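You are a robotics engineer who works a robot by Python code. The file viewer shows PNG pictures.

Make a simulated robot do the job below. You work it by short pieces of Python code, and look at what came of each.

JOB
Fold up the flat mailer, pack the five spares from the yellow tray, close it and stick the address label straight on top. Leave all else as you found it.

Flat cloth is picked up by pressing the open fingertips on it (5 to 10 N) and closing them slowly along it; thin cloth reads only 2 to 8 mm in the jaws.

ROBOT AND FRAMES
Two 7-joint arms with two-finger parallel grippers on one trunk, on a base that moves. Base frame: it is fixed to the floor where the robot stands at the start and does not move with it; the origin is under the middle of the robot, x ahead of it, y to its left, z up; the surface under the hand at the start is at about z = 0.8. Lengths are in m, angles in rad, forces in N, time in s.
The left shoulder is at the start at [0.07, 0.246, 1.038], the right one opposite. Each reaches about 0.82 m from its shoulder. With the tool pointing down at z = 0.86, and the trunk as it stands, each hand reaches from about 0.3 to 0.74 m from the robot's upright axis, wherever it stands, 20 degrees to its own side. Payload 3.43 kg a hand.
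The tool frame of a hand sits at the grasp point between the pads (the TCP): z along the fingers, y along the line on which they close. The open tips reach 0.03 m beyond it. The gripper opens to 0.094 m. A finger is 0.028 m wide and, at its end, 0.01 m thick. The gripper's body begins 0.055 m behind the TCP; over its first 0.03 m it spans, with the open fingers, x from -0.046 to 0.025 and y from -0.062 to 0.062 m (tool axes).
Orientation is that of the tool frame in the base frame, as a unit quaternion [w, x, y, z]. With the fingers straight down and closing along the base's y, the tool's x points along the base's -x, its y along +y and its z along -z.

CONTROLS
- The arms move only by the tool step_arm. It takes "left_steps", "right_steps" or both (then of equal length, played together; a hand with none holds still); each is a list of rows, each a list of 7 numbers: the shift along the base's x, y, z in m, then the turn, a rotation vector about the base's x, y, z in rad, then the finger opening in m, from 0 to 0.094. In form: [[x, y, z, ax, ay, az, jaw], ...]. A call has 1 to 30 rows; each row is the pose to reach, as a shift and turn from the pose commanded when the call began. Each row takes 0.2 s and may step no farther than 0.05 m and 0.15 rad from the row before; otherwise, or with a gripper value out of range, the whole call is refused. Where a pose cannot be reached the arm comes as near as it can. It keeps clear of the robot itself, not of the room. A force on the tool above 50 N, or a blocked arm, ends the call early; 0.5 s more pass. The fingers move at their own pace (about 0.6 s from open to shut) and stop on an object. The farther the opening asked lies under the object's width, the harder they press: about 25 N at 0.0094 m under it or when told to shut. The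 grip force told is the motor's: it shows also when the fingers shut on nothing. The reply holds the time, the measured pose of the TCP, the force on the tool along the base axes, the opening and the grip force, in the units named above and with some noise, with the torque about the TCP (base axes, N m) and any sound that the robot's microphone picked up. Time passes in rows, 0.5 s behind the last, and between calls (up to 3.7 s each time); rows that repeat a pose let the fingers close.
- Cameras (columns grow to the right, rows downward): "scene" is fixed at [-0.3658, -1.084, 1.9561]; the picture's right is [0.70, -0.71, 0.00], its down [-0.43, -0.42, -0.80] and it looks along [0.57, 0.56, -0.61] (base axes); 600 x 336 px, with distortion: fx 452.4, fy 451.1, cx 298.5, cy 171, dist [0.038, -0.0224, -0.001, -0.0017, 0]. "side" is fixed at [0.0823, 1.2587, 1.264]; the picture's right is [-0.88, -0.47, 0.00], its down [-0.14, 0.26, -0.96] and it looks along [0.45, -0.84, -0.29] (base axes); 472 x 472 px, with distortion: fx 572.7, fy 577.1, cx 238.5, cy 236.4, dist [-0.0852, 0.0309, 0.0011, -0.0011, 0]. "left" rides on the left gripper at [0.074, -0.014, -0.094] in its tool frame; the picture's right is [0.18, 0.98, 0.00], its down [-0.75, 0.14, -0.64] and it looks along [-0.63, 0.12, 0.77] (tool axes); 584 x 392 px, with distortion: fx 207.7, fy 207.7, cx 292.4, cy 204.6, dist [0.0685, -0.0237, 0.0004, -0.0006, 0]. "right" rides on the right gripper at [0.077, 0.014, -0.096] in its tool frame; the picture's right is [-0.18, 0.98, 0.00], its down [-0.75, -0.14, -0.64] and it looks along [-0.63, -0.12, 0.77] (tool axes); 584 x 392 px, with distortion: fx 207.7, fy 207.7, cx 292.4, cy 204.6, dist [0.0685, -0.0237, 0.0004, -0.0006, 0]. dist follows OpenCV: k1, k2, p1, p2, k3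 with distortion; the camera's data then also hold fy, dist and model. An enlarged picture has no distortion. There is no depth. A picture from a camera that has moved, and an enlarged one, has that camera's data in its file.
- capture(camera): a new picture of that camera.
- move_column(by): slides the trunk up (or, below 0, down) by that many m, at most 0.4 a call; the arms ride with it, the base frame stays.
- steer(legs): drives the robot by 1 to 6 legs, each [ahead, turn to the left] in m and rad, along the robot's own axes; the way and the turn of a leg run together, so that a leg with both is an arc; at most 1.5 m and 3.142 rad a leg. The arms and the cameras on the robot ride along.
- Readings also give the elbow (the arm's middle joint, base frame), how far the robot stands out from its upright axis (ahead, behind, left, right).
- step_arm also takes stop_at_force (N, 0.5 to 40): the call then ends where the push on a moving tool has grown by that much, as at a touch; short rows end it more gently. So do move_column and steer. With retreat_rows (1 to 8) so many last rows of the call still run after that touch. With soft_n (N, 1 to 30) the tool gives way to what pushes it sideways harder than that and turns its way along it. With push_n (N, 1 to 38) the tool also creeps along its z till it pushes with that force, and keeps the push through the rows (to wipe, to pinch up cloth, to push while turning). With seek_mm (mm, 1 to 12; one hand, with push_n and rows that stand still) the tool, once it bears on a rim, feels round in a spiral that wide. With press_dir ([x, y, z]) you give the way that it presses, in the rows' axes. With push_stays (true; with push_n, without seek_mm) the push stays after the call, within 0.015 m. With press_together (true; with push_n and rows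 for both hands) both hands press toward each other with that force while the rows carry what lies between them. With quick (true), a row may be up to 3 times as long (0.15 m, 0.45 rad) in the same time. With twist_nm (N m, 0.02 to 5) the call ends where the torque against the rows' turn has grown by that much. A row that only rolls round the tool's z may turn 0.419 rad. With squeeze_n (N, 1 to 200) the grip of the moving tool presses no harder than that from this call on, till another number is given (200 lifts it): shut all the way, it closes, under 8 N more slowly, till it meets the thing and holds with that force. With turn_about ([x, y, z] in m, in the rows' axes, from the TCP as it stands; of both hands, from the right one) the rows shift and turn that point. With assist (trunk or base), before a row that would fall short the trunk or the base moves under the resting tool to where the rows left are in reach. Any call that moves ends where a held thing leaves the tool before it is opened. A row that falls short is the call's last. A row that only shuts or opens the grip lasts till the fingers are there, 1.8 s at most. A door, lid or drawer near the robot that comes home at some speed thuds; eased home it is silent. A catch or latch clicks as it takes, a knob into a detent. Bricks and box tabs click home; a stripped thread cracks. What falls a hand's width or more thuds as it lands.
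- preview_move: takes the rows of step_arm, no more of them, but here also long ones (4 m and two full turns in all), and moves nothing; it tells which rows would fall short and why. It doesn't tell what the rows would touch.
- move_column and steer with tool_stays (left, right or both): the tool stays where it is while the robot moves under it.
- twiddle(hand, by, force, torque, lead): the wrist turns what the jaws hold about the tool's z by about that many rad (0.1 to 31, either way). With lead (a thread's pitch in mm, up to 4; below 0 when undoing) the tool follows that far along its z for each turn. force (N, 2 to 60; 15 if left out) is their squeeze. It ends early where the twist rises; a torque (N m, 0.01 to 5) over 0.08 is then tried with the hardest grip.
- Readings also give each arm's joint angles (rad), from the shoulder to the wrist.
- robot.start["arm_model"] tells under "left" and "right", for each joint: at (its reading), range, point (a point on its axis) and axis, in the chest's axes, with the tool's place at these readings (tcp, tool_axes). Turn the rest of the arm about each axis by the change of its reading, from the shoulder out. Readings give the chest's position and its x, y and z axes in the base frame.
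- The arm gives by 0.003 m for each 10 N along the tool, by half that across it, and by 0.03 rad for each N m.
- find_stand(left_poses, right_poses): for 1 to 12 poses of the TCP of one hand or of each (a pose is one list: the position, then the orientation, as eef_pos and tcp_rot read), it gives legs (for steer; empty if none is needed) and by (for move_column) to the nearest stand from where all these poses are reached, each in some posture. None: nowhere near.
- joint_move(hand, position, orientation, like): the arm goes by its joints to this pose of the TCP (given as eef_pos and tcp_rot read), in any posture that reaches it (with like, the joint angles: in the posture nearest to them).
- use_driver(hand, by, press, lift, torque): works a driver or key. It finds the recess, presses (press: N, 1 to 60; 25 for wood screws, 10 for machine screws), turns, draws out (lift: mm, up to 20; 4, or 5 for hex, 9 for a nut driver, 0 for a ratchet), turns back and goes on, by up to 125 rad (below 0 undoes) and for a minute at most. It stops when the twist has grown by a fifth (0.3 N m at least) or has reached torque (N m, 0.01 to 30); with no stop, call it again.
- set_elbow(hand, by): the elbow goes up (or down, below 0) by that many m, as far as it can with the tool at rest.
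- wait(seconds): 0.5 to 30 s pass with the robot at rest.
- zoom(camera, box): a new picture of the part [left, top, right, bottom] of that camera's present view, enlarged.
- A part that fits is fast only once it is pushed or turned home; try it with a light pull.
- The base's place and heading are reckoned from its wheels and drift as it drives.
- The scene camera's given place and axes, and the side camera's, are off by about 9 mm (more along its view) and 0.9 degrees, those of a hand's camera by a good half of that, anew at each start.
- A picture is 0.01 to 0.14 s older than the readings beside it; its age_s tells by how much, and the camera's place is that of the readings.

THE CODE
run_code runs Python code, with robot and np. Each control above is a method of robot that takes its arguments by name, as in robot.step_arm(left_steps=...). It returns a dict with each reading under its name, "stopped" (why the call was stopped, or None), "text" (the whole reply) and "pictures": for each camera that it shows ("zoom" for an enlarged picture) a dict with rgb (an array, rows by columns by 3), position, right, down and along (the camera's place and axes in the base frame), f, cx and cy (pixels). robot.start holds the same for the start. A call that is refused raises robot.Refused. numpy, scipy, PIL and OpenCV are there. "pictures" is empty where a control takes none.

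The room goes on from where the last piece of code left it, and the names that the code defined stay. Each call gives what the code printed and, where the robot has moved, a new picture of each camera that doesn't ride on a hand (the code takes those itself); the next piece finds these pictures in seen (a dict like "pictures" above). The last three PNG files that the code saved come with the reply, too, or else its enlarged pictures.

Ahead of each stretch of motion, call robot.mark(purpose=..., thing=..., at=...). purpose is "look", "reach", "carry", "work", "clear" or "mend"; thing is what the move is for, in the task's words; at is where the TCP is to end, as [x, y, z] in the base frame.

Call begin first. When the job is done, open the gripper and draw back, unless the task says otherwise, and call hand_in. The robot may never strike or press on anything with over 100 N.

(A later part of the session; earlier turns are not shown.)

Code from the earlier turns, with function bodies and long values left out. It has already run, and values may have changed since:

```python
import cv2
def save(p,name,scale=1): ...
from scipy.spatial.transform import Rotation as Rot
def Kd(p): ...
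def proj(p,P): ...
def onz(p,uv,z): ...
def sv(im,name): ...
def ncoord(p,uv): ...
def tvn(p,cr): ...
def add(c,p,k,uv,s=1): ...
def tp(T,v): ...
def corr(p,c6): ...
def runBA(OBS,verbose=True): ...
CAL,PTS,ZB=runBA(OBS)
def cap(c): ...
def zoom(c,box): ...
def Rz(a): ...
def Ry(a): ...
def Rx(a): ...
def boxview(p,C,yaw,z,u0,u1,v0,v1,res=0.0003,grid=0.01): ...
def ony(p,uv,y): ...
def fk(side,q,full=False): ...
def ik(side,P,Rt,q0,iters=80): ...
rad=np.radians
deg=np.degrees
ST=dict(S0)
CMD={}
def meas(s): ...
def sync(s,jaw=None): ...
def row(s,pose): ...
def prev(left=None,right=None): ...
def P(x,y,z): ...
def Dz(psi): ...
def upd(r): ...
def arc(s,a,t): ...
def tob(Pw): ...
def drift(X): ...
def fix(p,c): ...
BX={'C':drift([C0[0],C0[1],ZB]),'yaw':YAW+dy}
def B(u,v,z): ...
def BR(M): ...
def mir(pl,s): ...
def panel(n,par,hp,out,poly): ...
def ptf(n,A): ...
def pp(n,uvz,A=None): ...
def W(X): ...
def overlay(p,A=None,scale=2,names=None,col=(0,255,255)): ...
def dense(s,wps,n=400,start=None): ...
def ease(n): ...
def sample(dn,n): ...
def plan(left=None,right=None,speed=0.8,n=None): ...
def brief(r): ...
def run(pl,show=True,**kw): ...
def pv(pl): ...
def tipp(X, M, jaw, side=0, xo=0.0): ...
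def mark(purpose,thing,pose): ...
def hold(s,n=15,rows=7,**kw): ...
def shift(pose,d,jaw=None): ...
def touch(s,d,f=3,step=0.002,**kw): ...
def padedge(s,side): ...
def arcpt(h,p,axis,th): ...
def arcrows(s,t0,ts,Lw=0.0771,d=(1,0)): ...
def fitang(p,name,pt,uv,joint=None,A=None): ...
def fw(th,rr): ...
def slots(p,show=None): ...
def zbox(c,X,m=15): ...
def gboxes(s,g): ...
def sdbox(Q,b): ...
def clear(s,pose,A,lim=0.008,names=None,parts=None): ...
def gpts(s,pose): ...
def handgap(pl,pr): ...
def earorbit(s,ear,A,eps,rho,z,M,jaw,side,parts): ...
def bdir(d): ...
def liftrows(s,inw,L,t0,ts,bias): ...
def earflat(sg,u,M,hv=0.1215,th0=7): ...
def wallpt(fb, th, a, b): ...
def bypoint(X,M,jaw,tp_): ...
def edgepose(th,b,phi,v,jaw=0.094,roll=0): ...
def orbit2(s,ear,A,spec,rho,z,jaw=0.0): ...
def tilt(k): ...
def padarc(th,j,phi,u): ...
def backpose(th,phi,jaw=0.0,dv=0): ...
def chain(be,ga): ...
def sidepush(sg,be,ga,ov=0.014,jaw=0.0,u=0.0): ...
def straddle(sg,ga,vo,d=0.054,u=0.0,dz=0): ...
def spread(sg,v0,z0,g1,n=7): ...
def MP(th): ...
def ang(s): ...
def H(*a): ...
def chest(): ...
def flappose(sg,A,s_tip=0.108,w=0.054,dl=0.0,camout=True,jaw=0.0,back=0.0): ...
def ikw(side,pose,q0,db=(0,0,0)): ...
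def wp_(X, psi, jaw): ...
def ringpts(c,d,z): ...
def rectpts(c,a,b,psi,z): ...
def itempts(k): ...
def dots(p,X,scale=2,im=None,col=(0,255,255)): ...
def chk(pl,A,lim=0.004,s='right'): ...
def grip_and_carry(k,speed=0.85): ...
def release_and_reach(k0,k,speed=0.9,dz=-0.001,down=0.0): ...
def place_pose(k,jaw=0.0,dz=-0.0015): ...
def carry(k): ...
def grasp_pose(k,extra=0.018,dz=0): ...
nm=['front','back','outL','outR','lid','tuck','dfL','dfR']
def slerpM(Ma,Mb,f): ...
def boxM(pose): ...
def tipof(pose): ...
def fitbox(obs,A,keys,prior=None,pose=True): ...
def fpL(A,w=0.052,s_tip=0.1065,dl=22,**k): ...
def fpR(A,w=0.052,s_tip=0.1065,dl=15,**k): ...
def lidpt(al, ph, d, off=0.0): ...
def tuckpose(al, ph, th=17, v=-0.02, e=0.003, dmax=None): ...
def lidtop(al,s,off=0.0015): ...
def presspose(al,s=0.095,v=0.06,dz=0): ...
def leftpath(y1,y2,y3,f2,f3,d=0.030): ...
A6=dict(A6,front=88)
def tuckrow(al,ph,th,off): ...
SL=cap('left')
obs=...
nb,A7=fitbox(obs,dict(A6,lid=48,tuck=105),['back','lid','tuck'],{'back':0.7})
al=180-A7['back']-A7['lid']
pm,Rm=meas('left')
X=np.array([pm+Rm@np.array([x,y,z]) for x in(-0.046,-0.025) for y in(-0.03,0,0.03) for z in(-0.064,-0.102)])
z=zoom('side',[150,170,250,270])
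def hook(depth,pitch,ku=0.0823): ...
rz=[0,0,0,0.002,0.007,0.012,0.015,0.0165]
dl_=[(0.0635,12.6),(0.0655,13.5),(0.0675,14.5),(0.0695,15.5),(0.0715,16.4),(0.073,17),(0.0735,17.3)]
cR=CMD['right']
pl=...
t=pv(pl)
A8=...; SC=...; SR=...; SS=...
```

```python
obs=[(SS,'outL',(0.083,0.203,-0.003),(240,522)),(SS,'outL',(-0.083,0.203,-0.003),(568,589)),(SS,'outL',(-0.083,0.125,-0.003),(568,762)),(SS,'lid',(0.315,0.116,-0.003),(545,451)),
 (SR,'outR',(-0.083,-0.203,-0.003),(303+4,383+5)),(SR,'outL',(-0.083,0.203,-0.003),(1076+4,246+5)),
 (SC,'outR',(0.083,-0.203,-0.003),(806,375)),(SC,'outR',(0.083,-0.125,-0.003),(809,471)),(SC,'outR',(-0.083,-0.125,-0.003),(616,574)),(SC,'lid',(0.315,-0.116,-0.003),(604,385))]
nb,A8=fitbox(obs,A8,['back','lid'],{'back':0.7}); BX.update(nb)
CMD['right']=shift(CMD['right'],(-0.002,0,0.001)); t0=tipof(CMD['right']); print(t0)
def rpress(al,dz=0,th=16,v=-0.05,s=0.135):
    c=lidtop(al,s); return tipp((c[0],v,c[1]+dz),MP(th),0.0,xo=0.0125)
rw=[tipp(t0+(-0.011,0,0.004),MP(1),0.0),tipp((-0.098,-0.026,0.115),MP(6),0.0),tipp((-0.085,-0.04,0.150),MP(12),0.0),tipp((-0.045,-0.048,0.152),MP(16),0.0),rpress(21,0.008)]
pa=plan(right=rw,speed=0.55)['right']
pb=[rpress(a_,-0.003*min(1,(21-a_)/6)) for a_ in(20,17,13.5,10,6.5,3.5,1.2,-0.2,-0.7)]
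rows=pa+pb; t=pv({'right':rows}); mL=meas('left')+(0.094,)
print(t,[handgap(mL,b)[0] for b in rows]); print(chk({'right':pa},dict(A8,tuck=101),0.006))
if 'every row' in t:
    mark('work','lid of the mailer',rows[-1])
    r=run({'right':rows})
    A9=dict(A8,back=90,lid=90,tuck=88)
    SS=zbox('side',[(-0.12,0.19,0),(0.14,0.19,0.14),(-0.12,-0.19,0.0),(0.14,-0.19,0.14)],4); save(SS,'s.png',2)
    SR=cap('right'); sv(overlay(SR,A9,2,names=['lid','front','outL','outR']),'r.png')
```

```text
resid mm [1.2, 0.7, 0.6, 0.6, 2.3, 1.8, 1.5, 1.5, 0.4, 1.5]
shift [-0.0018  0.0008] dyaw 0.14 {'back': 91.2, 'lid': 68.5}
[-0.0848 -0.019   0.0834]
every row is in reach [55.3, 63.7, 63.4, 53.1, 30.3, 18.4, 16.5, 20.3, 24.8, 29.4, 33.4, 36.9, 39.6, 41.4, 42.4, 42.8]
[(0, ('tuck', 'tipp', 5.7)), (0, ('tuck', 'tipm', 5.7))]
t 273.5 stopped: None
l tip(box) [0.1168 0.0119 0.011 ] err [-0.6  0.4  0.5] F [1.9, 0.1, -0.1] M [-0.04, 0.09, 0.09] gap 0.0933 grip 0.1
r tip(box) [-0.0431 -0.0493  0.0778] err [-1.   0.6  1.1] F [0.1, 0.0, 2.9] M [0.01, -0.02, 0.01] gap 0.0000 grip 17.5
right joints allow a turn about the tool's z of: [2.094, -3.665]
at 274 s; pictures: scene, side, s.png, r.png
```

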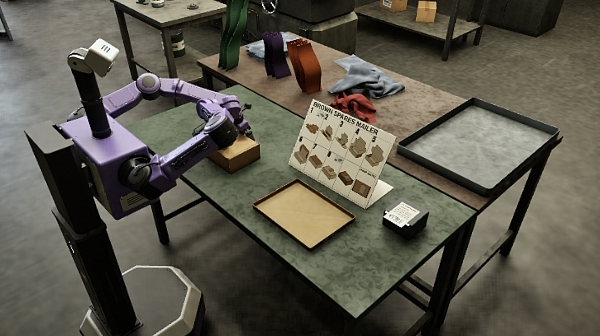

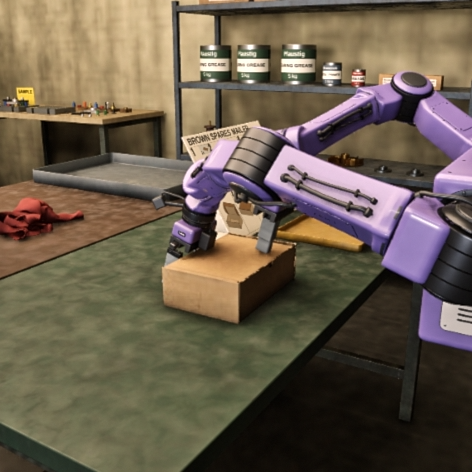

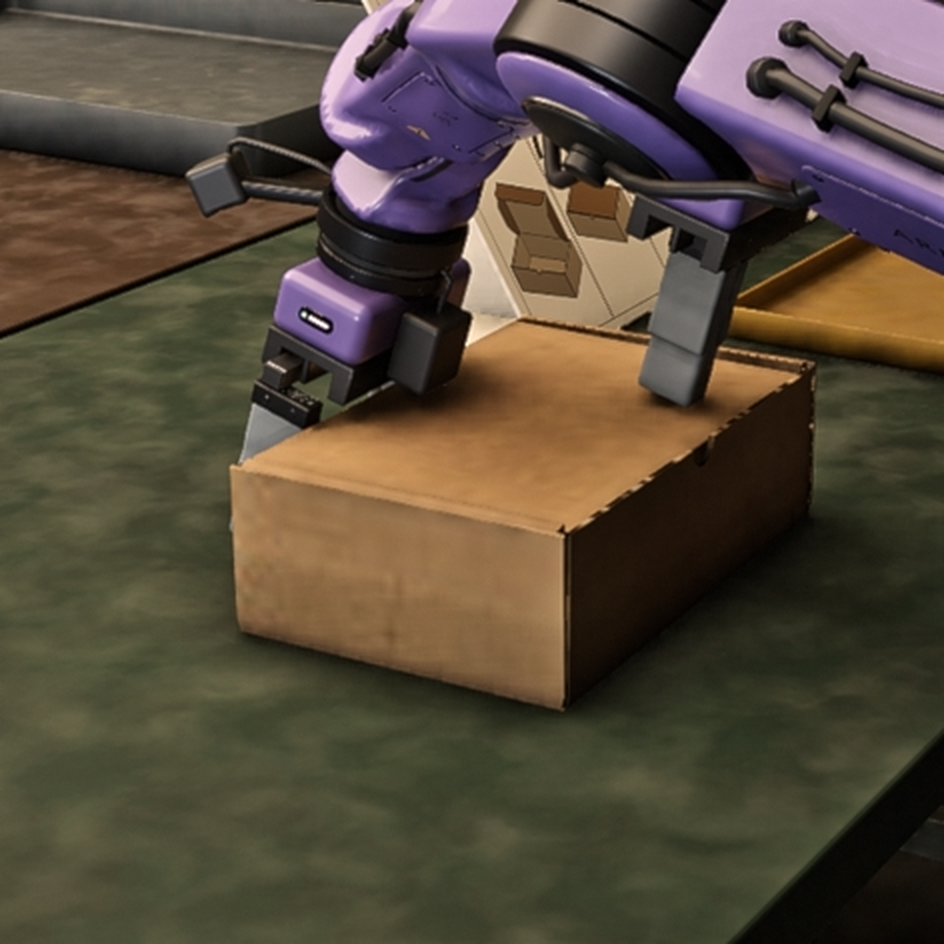

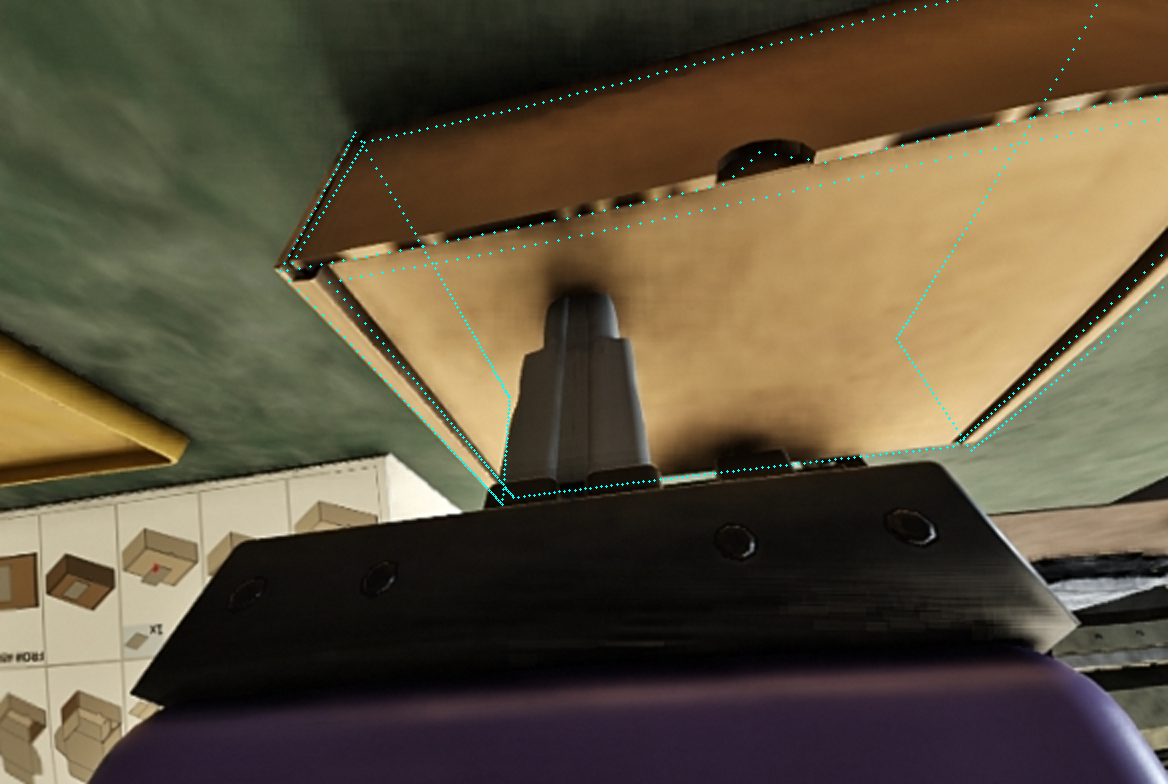

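```python
ZD=zoom('scene',[375,193,440,245]); save(ZD,'a.png',2)
z=zoom('scene',[315,158,385,212]); save(z,'b.png',2)
z=zoom('right',[0,255,110,345]); im=cv2.resize(z['rgb'][::-1,::-1],None,fx=2,fy=2,interpolation=cv2.INTER_CUBIC); sv(im,'c.png')
for k in('lFL','lFR','lNL','lNR'): print(k,drift(PTS[k]).round(4),((proj(ZD,drift(PTS[k])[None])[0]+0.5)*2-0.5).round(0))
print(ST['robot x, y, heading'],ST['stands out'],BX)
```

```text
lFL [ 0.8011 -0.4825  0.8746] [534. 113.]
lFR [ 0.7989 -0.5583  0.8748] [758. 240.]
lNL [ 0.6872 -0.4799  0.874 ] [292. 303.]
lNR [ 0.6857 -0.556   0.8744] [522. 439.]
[0.0663, 0.3314, -0.044] [0.715, 0.272, 0.314, 0.419] {'C': array([0.6082, 0.3026, 0.803 ]), 'yaw': np.float64(-0.01428814564787716)}
at 274 s; pictures: a.png, b.png, c.png
```

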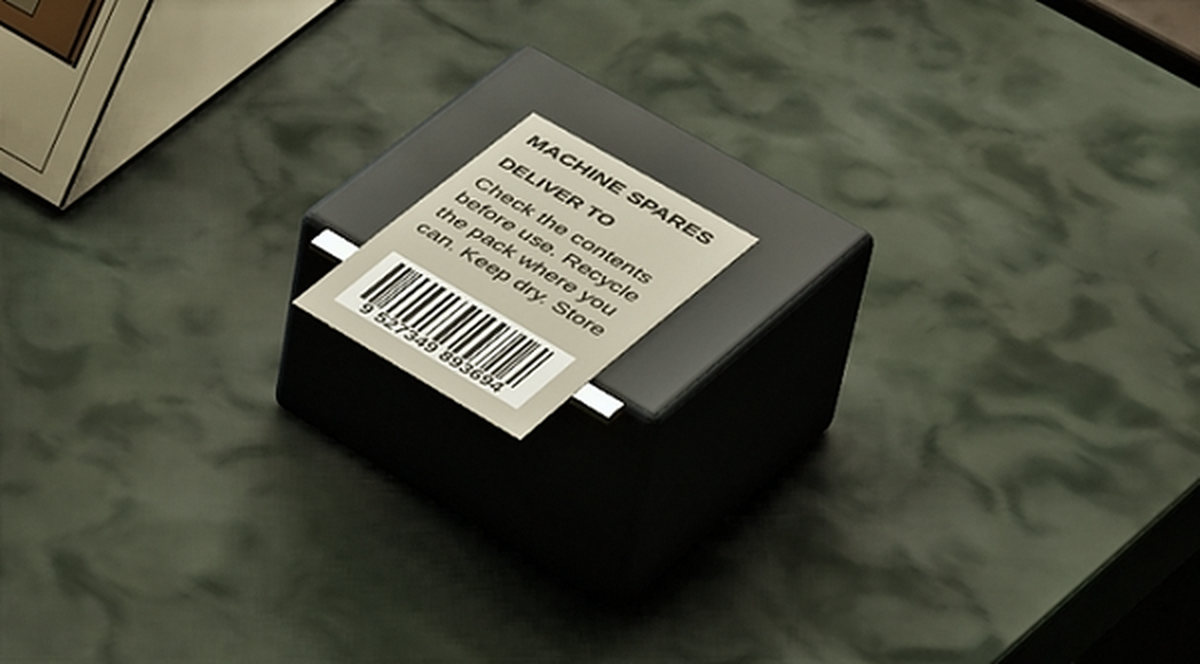

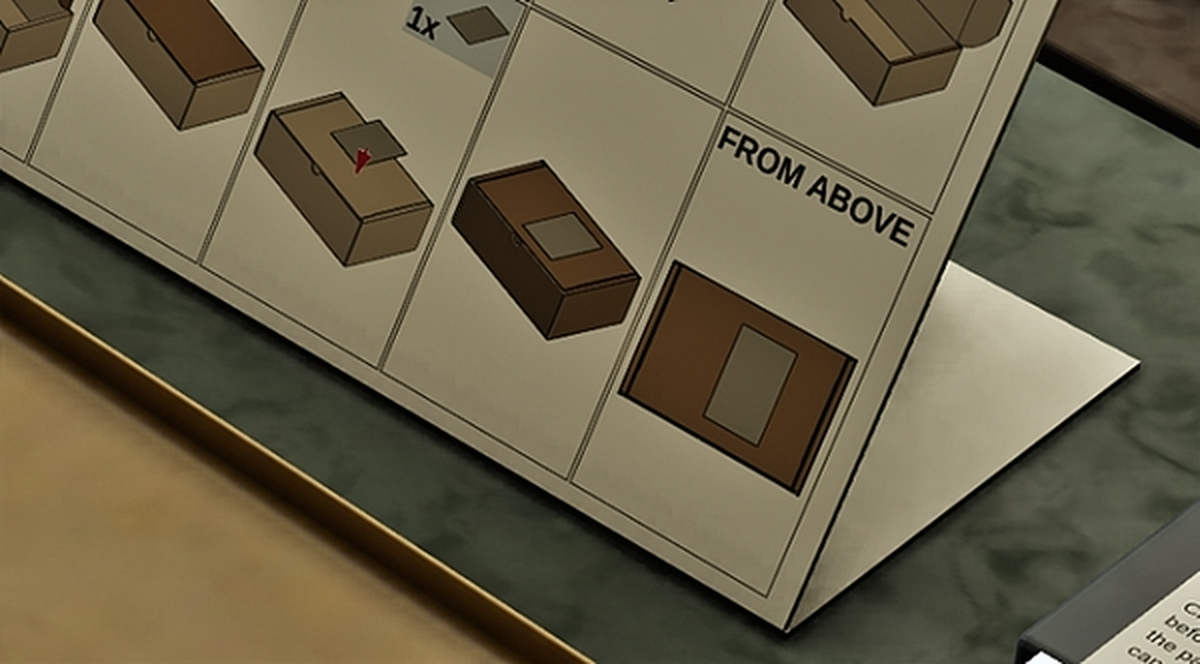

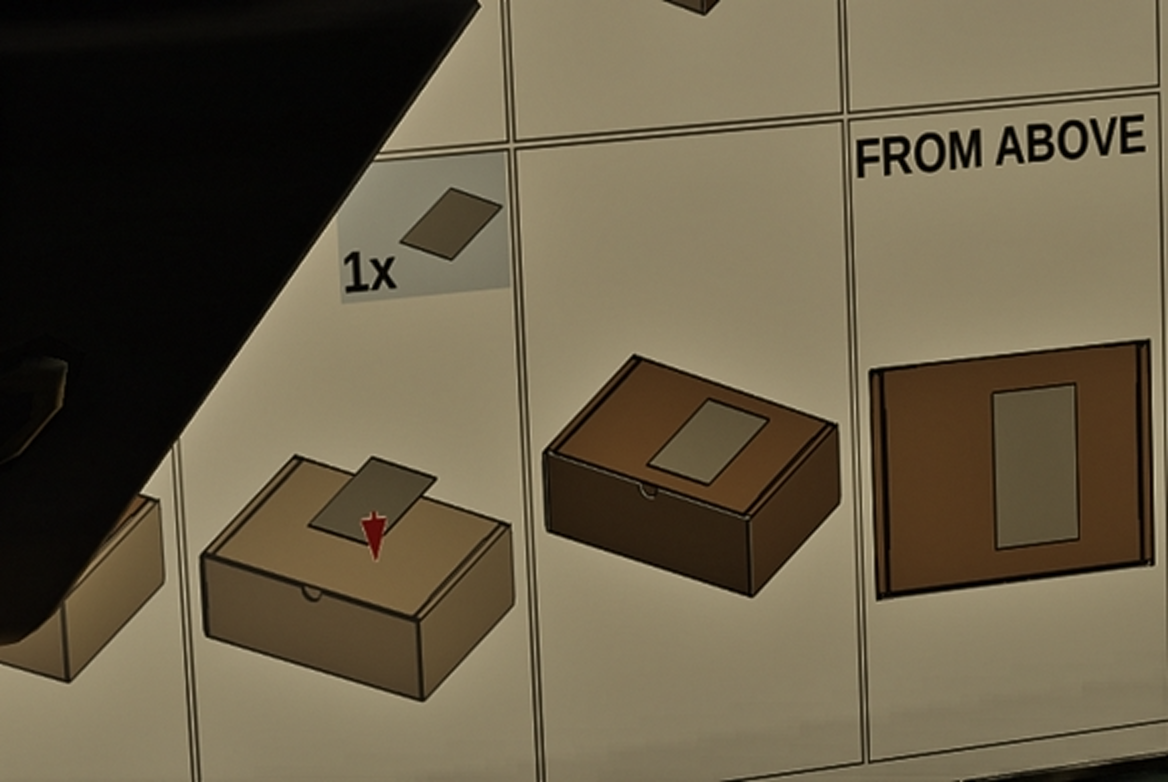

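```python
print('lip',onz(ZD,H(310,244,326,230,609,418,625,404),0.8735).round(4).tolist())
print('body',onz(ZD,H(303,214,529,44,874,236,655,418),0.8735).round(4).tolist())
LC=onz(ZD,H(532,112,759,240,522,440,292,305),0.8742); print('label',LC.round(4).tolist())
lax=(LC[0]+LC[1]-LC[2]-LC[3])/2; LYAW=np.arctan2(lax[1],lax[0]); LN=(LC[2]+LC[3])/2; print(deg(LYAW),np.linalg.norm(lax),LN)
def labelgrip(Rl,Pn,psi,tilt,jaw,ox=0.0105,oy=0.018,back=0.0):
    # Rl: label frame (x along the label, z up); Pn: middle of its near edge; the pads' tip edge middle at (ox,oy)
    Rm=Rl@Ry(rad(tilt))@Rz(rad(psi))@Ry(rad(-90))@Dz(90)
    tip=Pn+Rl@np.array([ox,oy,0])-back*Rm[:,2]
    return (tip-0.03*Rm[:,2],Rm,jaw)
RL=Rz(LYAW)
q0=np.array(ST['right_joint angles'])
for psi in(-15,-20,-25,-30):
  for tilt in(10,15):
    g=labelgrip(RL,LN,psi,tilt,0.02); pre=labelgrip(RL,LN,psi,tilt,0.02,back=0.05)
    Pb=labelgrip(Rz(BX['yaw']),B(-0.057,-0.02,0.091),psi,tilt+5,0.0)
    up=shift(CMD['right'],(-0.02,-0.05,0.08))
    via=(np.array([0.56,-0.2,0.97]),slerpM(up[1],pre[1],0.8),0.02)
    print(psi,tilt,'pick:',prev(right=[up,via,pre,g,shift(g,(0,0,0.05))])[:160])
    via2=(np.array([0.55,-0.1,0.97]),Pb[1],0.0)
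    t=prev(right=[up,via,via2,shift(Pb,(0,0,0.05)),Pb]); print('     place:',t[:260])
```

```text
lip [[0.711, -0.4689, 0.8735], [0.7189, -0.4686, 0.8735], [0.7099, -0.5679, 0.8735], [0.7176, -0.5679, 0.8735]]
body [[0.72, -0.46, 0.8735], [0.8273, -0.4633, 0.8735], [0.8244, -0.58, 0.8735], [0.7186, -0.5768, 0.8735]]
label [[0.8015, -0.4816, 0.8742], [0.7996, -0.5582, 0.8742], [0.6856, -0.5563, 0.8742], [0.6862, -0.4805, 0.8742]]
-0.7434141530807099 0.11465860530853962 [ 0.6859 -0.5184  0.8742]
-15 10 pick: right hand would fall short: row 4, 5 (row 4: the arm is stretched; short by 0.028 m and 0.0 rad; no clear posture reaches the last pose from here; it does with
     place: right hand would fall short: row 4 (row 4: joint 4 at its end (1 is at the shoulder); short by 0.342 m and 0.0 rad; another posture of the arm reaches the last pose; with assist the robot looks for a place from which the rows are in reach)
-15 15 pick: right hand would fall short: row 4, 5 (row 4: the arm is stretched; short by 0.027 m and 0.0 rad; no clear posture reaches the last pose from here; it does with
     place: right hand would fall short: row 4 (row 4: joint 4 at its end (1 is at the shoulder); short by 0.319 m and 0.0 rad; another posture of the arm reaches the last pose; with assist the robot looks for a place from which the rows are in reach)
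-20 10 pick: right hand would fall short: row 3, 4, 5 (row 3: joint 1, 5 at its end (1 is at the shoulder); short by 0.06 m and 0.07 rad; another posture of the arm reaches 
     place: right hand would fall short: row 4 (row 4: joint 4 at its end (1 is at the shoulder); short by 0.321 m and 0.0 rad; another posture of the arm reaches the last pose; with assist the robot looks for a place from which the rows are in reach)
-20 15 pick: right hand would fall short: row 4, 5 (row 4: the arm is stretched; short by 0.01 m and 0.0 rad; another posture of the arm reaches the last pose; with assist t
     place: every row is in reach
-25 10 pick: right hand would fall short: row 3, 4, 5 (row 3: joint 1, 5 at its end (1 is at the shoulder); short by 0.06 m and 0.07 rad; another posture of the arm reaches 
     place: every row is in reach
-25 15 pick: every row is in reach
     place: every row is in reach
-30 10 pick: right hand would fall short: row 3, 4, 5 (row 3: joint 1, 5 at its end (1 is at the shoulder); short by 0.07 m and 0.087 rad; another posture of the arm reaches
     place: every row is in reach
-30 15 pick: every row is in reach
     place: every row is in reach
at 274 s; pictures: scene, side
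```

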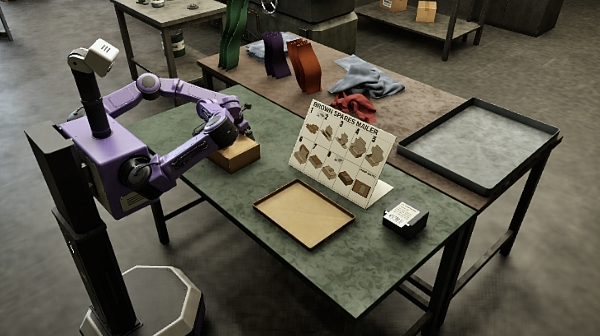

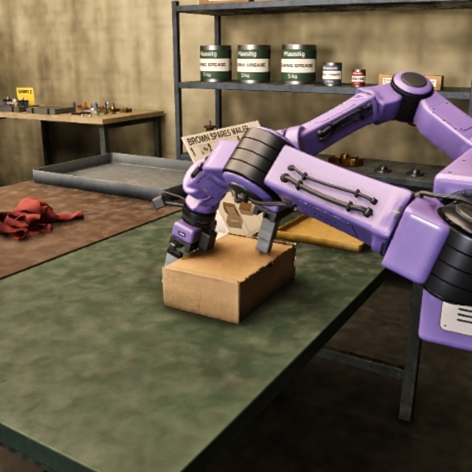

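```python
cR=CMD['right']
rows=[shift(cR,(-0.15*z_,-0.2*z_,z_)) for z_ in(0.003,0.008,0.018,0.030)]
mark('clear','lid of the mailer',rows[-1])
r=run({'right':rows})
SS=zbox('side',[(-0.10,0.14,0),(0.10,0.14,0.11),(-0.10,-0.14,0.0),(0.10,-0.14,0.11)],4); save(SS,'s.png',2)
SR=cap('right'); sv(overlay(SR,A9,2,names=['lid','front','outL','outR']),'r.png')
```

```text
t 274.8 stopped: None
l tip(box) [0.1169 0.012  0.0108] err [-0.5  0.5  0.3] F [0.7, -0.2, 0.6] M [0.0, 0.08, 0.06] gap 0.0933 grip 0.1
r tip(box) [-0.048  -0.0558  0.1071] err [-1.3  0.1  0.4] F [-0.1, 0.0, 0.2] M [-0.01, -0.01, 0.0] gap 0.0000 grip 17.2
right joints allow a turn about the tool's z of: [2.443, -5.411]
at 275 s; pictures: scene, side, s.png, r.png
```

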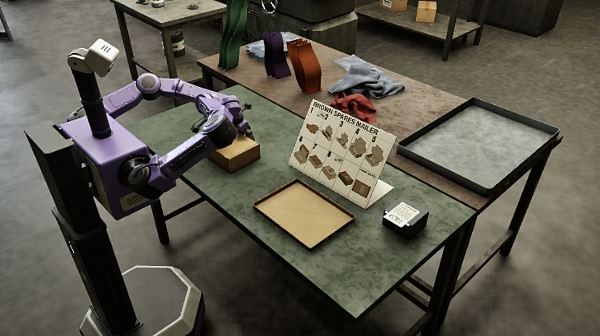

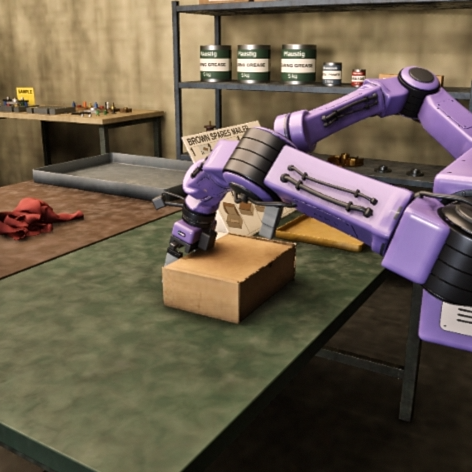

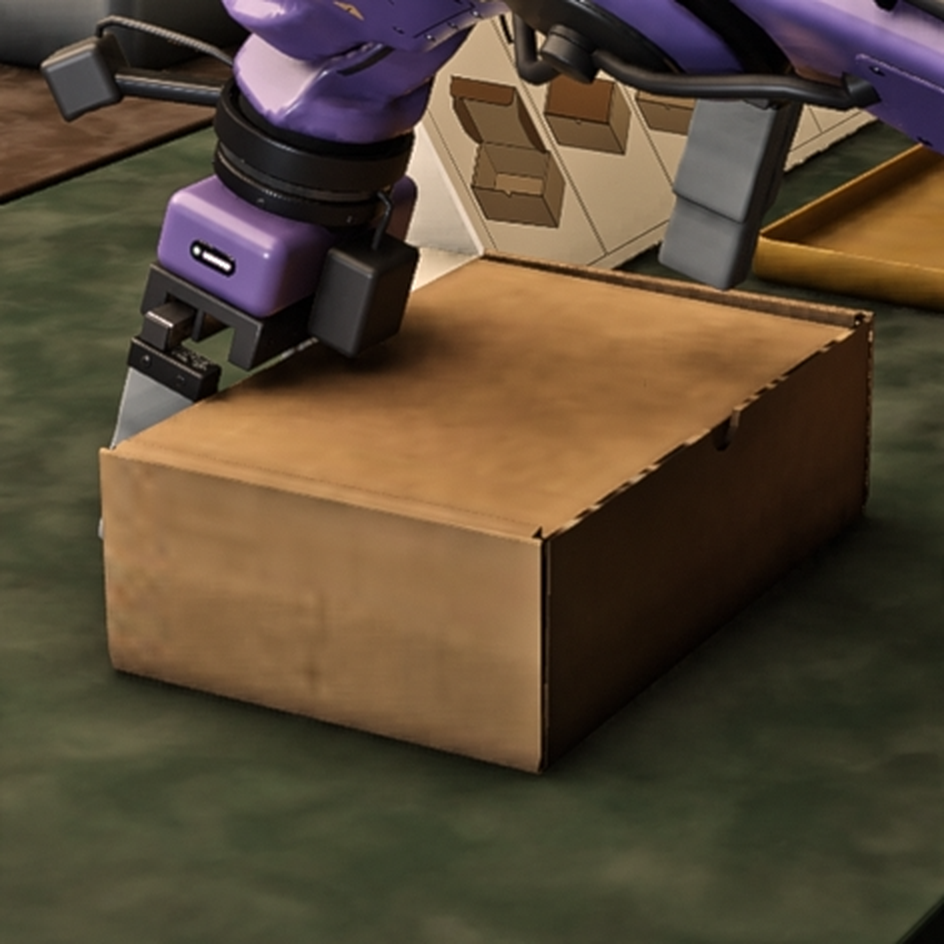

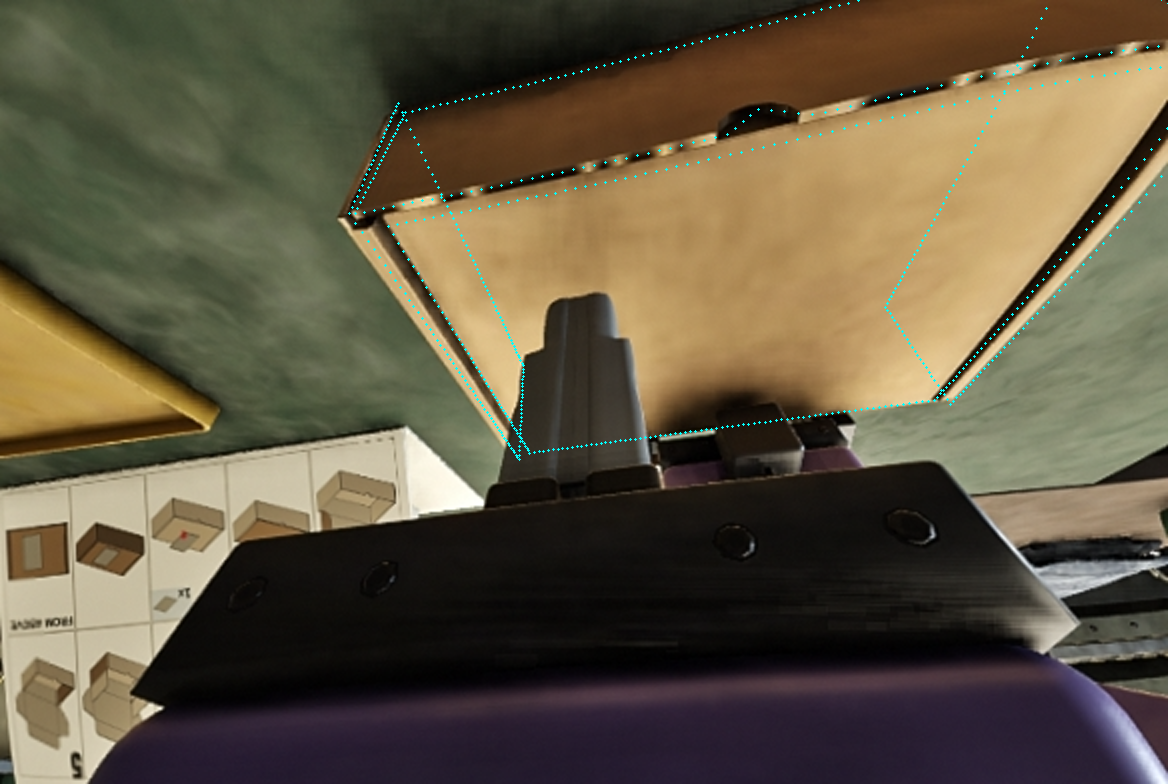

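```python
PSI,TILT=-28,15
LN1=LN+np.array([0,0,0.001])
gLab=labelgrip(RL,LN1,PSI,TILT,0.030,ox=0.0135,oy=0.012); preLab=labelgrip(RL,LN1,PSI,TILT,0.030,ox=0.0135,oy=0.012,back=0.045)
cR=CMD['right']; cL=CMD['left']
rw=[(cR[0]+np.array([-0.012,-0.12,0.035]),slerpM(cR[1],preLab[1],0.22),0.005),(np.array([0.565,-0.15,0.965]),slerpM(cR[1],preLab[1],0.7),0.02),(np.array([0.585,-0.38,0.93]),preLab[1],0.03),preLab]
MLp=Ry(rad(-8))@Dz(180)
PARK2=tipp((0.045,-0.015,0.17),MLp,0.0)
tL=tipof(cL); MLa=boxM(cL)
lw=[tipp(tL-0.03*MLa[:,2]+(0.005,0,0),Ry(rad(-16))@Dz(180),0.094),tipp(tL-0.085*MLa[:,2]+(0.005,-0.003,0.002),Ry(rad(-13))@Dz(180),0.07),tipp((0.07,-0.008,0.14),Ry(rad(-10))@Dz(180),0.02),PARK2]
plR=plan(right=rw,speed=0.85)['right']; plL=plan(left=lw,speed=0.6)['left']
n=len(plR); plL=[cL]*2+plL; plL=plL+[plL[-1]]*(n-len(plL))
pl={'left':plL,'right':plR}
print(n,pv(pl)); print(min(handgap(a,b)[0] for a,b in zip(plL,plR)),chk(pl,A9,0.004,'left'),chk(pl,A9,0.006,'right'))
c_,Rc=chest(); q=np.array(ST['right_joint angles'])
for i,ps in enumerate(plR+[gLab]):
    q,e=ikw('right',ps,q); P_,_,pts,_=fk('right',q,True); pw=pts@Rc.T+c_; G=gpts('right',ps)
    over=G[(G[:,1]<-0.045)&(G[:,1]>-0.41)&(G[:,0]>0.43)&(G[:,0]<0.70)]
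    if i%2==0 or i>=n-2: print(i,q.round(2),round(e,3),'elbow',pw[3].round(2),'wrist',pw[5].round(2),'low %.3f'%G[:,2].min(),'over tray %.3f'%(over[:,2].min() if len(over) else 9),'xmax %.3f'%G[:,0].max())
```

```text
20 right hand would fall short: row 18, 19, 20 (row 18: joint 1, 5 at its end (1 is at the shoulder); short by 0.017 m and 0.0 rad; another posture of the arm reaches the last pose; with assist the robot looks for a place from which the rows are in reach)
41.0 [(0, ('back', 'finp', -0.5)), (0, ('back', 'carp', -2.3)), (0, ('back', 'finm', -0.2)), (0, ('back', 'carm', -2.0)), (0, ('lid', 'finp', -0.4)), (0, ('lid', 'carp', -2.3)), (0, ('lid', 'finm', -0.2)), (0, ('lid', 'carm', -2.0)), (1, ('back', 'finp', -0.5)), (1, ('back', 'carp', -2.3)), (1, ('back', 'finm', -0.2)), (1, ('back', 'carm', -2.0)), (1, ('lid', 'finp', -0.4)), (1, ('lid', 'carp', -2.3)), (1, ('lid', 'finm', -0.2)), (1, ('lid', 'carm', -2.0)), (2, ('back', 'finp', 2.6)), (2, ('back', 'finm', 2.8)), (2, ('lid', 'finp', 2.6)), (2, ('lid', 'finm', 2.8))] []
0 [ 2.24  0.52  1.12  1.91 -0.91 -1.5   1.64] 0.0 elbow [ 0.34 -0.05  1.19] wrist [0.49 0.24 1.13] low 0.913 over tray 9.000 xmax 0.576
2 [ 2.35  0.69  1.07  2.04 -0.95 -1.66  1.51] 0.0 elbow [ 0.3  -0.09  1.2 ] wrist [0.47 0.19 1.15] low 0.937 over tray 9.000 xmax 0.566
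4 [ 2.4   0.9   0.98  2.15 -1.13 -1.77  1.34] 0.0 elbow [ 0.26 -0.14  1.18] wrist [0.46 0.13 1.13] low 0.937 over tray 9.000 xmax 0.571
6 [ 2.41  1.14  0.91  2.22 -1.4  -1.82  1.08] 0.0 elbow [ 0.22 -0.18  1.13] wrist [0.45 0.07 1.11] low 0.935 over tray 9.000 xmax 0.581
8 [ 2.39  1.39  0.87  2.23 -1.75 -1.75  0.71] 0.0 elbow [ 0.18 -0.2   1.08] wrist [0.44 0.   1.09] low 0.932 over tray 0.932 xmax 0.593
10 [ 2.38  1.63  0.84  2.17 -2.1  -1.5   0.28] 0.0 elbow [ 0.13 -0.21  1.03] wrist [ 0.43 -0.07  1.06] low 0.929 over tray 0.929 xmax 0.603
12 [ 2.37  1.79  0.84  2.03 -2.34 -1.15 -0.1 ] 0.0 elbow [ 0.1  -0.21  1.  ] wrist [ 0.43 -0.15  1.03] low 0.922 over tray 0.922 xmax 0.609
14 [ 2.34  1.82  0.82  1.8  -2.53 -0.74 -0.38] 0.0 elbow [ 0.09 -0.2   0.99] wrist [ 0.42 -0.24  1.  ] low 0.905 over tray 0.905 xmax 0.616
16 [ 2.37  1.69  0.65  1.45 -2.76 -0.34 -0.35] 0.0 elbow [ 0.12 -0.21  1.01] wrist [ 0.43 -0.32  0.97] low 0.879 over tray 0.879 xmax 0.632
18 [ 0.86  1.38  2.14  1.02 -2.52 -0.11 -0.71] 0.0 elbow [ 0.18 -0.2   1.  ] wrist [ 0.47 -0.37  0.94] low 0.854 over tray 0.858 xmax 0.668
19 [ 1.07  1.34  1.88  0.92 -2.38 -0.04 -0.84] 0.0 elbow [ 0.2 -0.2  1. ] wrist [ 0.48 -0.38  0.94] low 0.850 over tray 0.857 xmax 0.674
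20 [ 1.4   0.91  0.84  0.19 -2.36  0.35 -0.31] 0.001 elbow [ 0.31 -0.14  0.99] wrist [ 0.51 -0.4   0.93] low 0.839 over tray 0.868 xmax 0.713
at 275 s; pictures: scene, side
```

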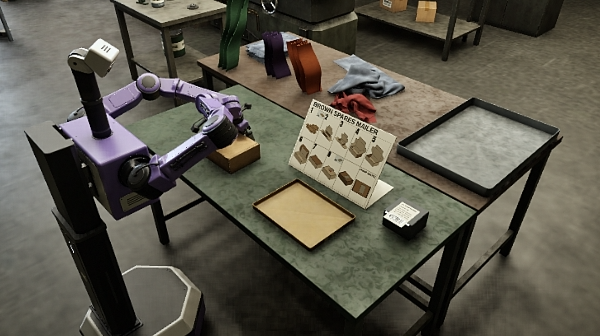

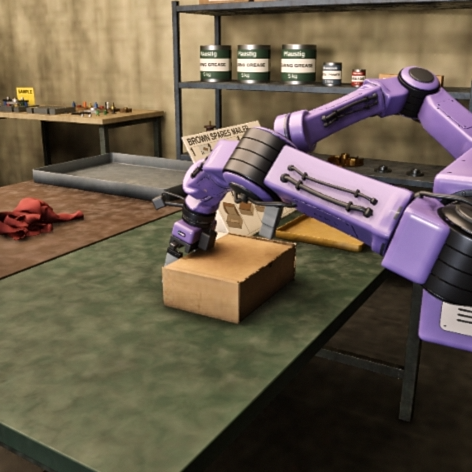

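```python
def trip(psi,tilt,oy,tp2=None):
    ox=0.0212-0.014*np.sin(rad(-psi))
    g=labelgrip(RL,LN1,psi,tilt,0.030,ox=ox,oy=oy); pre=labelgrip(RL,LN1,psi,tilt,0.030,ox=ox,oy=oy,back=0.04)
    Pb=labelgrip(Rz(BX['yaw']),B(-0.057,-0.02,0.090),psi,tp2 or tilt,0.0,ox=ox,oy=oy)
    cR=CMD['right']
    rw=[(cR[0]+np.array([-0.012,-0.12,0.035]),slerpM(cR[1],pre[1],0.18),0.005),(np.array([0.575,-0.15,0.965]),slerpM(cR[1],pre[1],0.6),0.02),(np.array([0.60,-0.37,0.935]),slerpM(cR[1],pre[1],0.95),0.03),pre]
    a=plan(right=rw,speed=0.85)['right']
    lift=(g[0]+np.array([0.0,0,0.05]),g[1],0.0)
    back_=[lift,(np.array([0.56,-0.40,0.95]),g[1],0.0),(np.array([0.53,-0.1,0.96]),g[1],0.0),(np.array([0.53,0.15,0.95]),Pb[1],0.0),shift(Pb,(0,0,0.03)),Pb]
    return a,g,back_,rw
for psi,tilt,oy in((-35,20,0.015),(-35,25,0.015),(-40,20,0.015),(-40,25,0.015),(-40,30,0.015),(-45,25,0.015),(-35,30,0.018)):
    a,g,b,_=trip(psi,tilt,oy)
    t=prev(right=a+[g]+b)
    q=np.array(ST['right_joint angles']); rec=[]
    for ps in a+[g]: q,e=ikw('right',ps,q)
    qg=q.copy(); eg=e
    keep=CMD['right']; CMD['right']=g; bb=plan(right=b,speed=0.8)['right']; CMD['right']=keep
    for ps in bb: q,e=ikw('right',ps,q)
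    P_,_,pts,_=fk('right',q,True); pw=pts@Rc.T+c_
    print(psi,tilt,t[:150]); print('    pick',qg.round(2),round(eg,3),'place',q.round(2),round(e,3),'elbow',pw[3].round(2),'wrist',pw[5].round(2))
```

```text
-35 20 every row is in reach
    pick [ 1.53  1.04  1.04  0.53 -2.79 -0.03 -0.04] 0.0 place [ 2.11 -0.26  0.98  1.74 -1.08 -2.31  1.56] 0.0 elbow [0.37 0.17 1.17] wrist [0.4  0.43 0.95]
-35 25 every row is in reach
    pick [ 1.72  0.9   0.36  0.49 -2.27  0.06 -0.12] 0.0 place [ 2.32 -0.37  0.89  1.74 -1.04 -1.94  1.3 ] 0.0 elbow [0.34 0.2  1.2 ] wrist [0.4  0.43 0.97]
-40 20 every row is in reach
    pick [ 1.5   1.05  1.17  0.59 -2.79 -0.21 -0.06] 0.0 place [ 1.92 -0.21  1.07  1.65 -0.88 -2.74  1.81] 0.0 elbow [0.39 0.15 1.12] wrist [0.41 0.44 0.95]
-40 25 every row is in reach
    pick [ 1.71  0.95  0.57  0.56 -2.41 -0.14 -0.07] 0.0 place [ 2.16 -0.32  0.95  1.65 -0.95 -2.24  1.43] 0.0 elbow [0.36 0.18 1.17] wrist [0.41 0.44 0.96]
-40 30 every row is in reach
    pick [ 1.7   0.92  0.58  0.51 -1.66 -0.18 -0.85] 0.0 place [ 2.2  -0.32  0.95  1.64 -0.93 -2.15  1.3 ] 0.0 elbow [0.36 0.18 1.18] wrist [0.42 0.44 0.98]
-45 25 every row is in reach
    pick [ 1.69  0.94  0.62  0.58 -2.45 -0.29  0.02] 0.0 place [ 2.12 -0.37  0.93  1.56 -0.84 -2.34  1.48] 0.0 elbow [0.36 0.2  1.16] wrist [0.42 0.46 0.96]
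-35 30 every row is in reach
    pick [ 1.63  0.98  0.89  0.47 -1.19 -0.21 -1.55] 0.0 place [ 2.22 -0.27  0.97  1.71 -1.04 -2.06  1.27] 0.0 elbow [0.36 0.17 1.19] wrist [0.41 0.43 0.98]
at 275 s; pictures: scene, side
```

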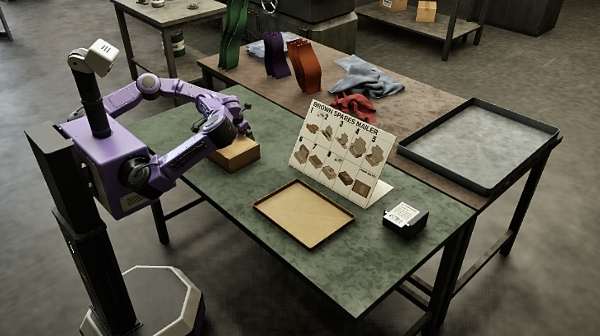

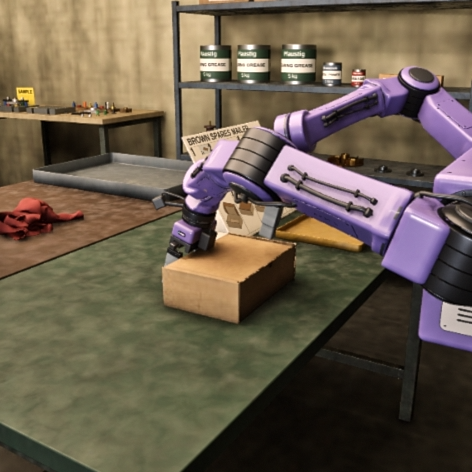

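```python
PSI,TILT,OY=-38,23,0.015
plR,gLab,back_,rw=trip(PSI,TILT,OY); OX=0.0212-0.014*np.sin(rad(-PSI)); preLab=plR[-1]
plL=plan(left=lw,speed=0.6)['left']; n=len(plR); plL=[CMD['left']]*2+plL; plL=plL+[plL[-1]]*(n-len(plL))
pl={'left':plL,'right':plR}
t=prev(left=plL+[plL[-1]]*7,right=plR+[gLab]+back_); print(n,t)
low=[]
for ps in plR+[gLab]:
    G=gpts('right',ps); over=G[(G[:,1]<-0.045)&(G[:,1]>-0.41)&(G[:,0]>0.43)&(G[:,0]<0.70)]; low.append((round(G[:,2].min(),3),round(over[:,2].min(),3) if len(over) else 9,round(G[:,0].max(),3)))
print(np.array(low)[-6:],min(handgap(a,b)[0] for a,b in zip(plL,plR)))
if 'every row' in t:
    mark('reach','address label',preLab)
    r=run(pl); print(ST['right_joint angles'],ST['right_elbow'],Rot.from_matrix(meas('right')[1]@CMD['right'][1].T).as_rotvec().round(3))
    def edgepts(C,n=12): return np.vstack([np.linspace(C[i],C[(i+1)%len(C)],n) for i in range(len(C))])
    LIP=np.array([[0.711,-0.4689,0.8735],[0.7099,-0.5679,0.8735]])
    SR=cap('right'); im=dots(SR,edgepts(LC)); im=dots(SR,edgepts(LIP),im=im,col=(255,0,255)); sv(im,'r.png')
    ZD=zoom('scene',[345,180,440,245]); save(ZD,'c.png',2)
    SL=cap('left'); sv(overlay(SL,A9,2,names=['lid','front','outL','outR']),'l.png')
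```

```text
19 every row is in reach
[[0.902 0.902 0.635]
 [0.892 0.892 0.647]
 [0.876 0.876 0.666]
 [0.864 0.864 0.681]
 [0.858 0.858 0.688]
 [0.846 0.856 0.717]] 40.5
t 279.1 stopped: None
l tip(box) [ 0.0432 -0.0151  0.1699] err [-1.9  0.  -0.1] F [-0.1, -0.1, 0.2] M [-0.05, 0.0, 0.04] gap 0.0000 grip 19.6
r tip(box) [ 0.0708 -0.779   0.0849] err [-2.   1.2  0.4] F [-0.1, 0.8, -0.5] M [0.03, 0.0, -0.05] gap 0.0297 grip 0.0
left joints allow a turn about the tool's z of: [3.316, -2.618]
right joints allow a turn about the tool's z of: [3.491, -3.316]
[1.894, 1.241, 0.78, 1.0, -2.71, -0.36, -0.033] [0.2254, -0.1923, 1.0592] [ 0.003  0.001 -0.003]
at 279 s; pictures: scene, side, r.png, c.png, l.png
```

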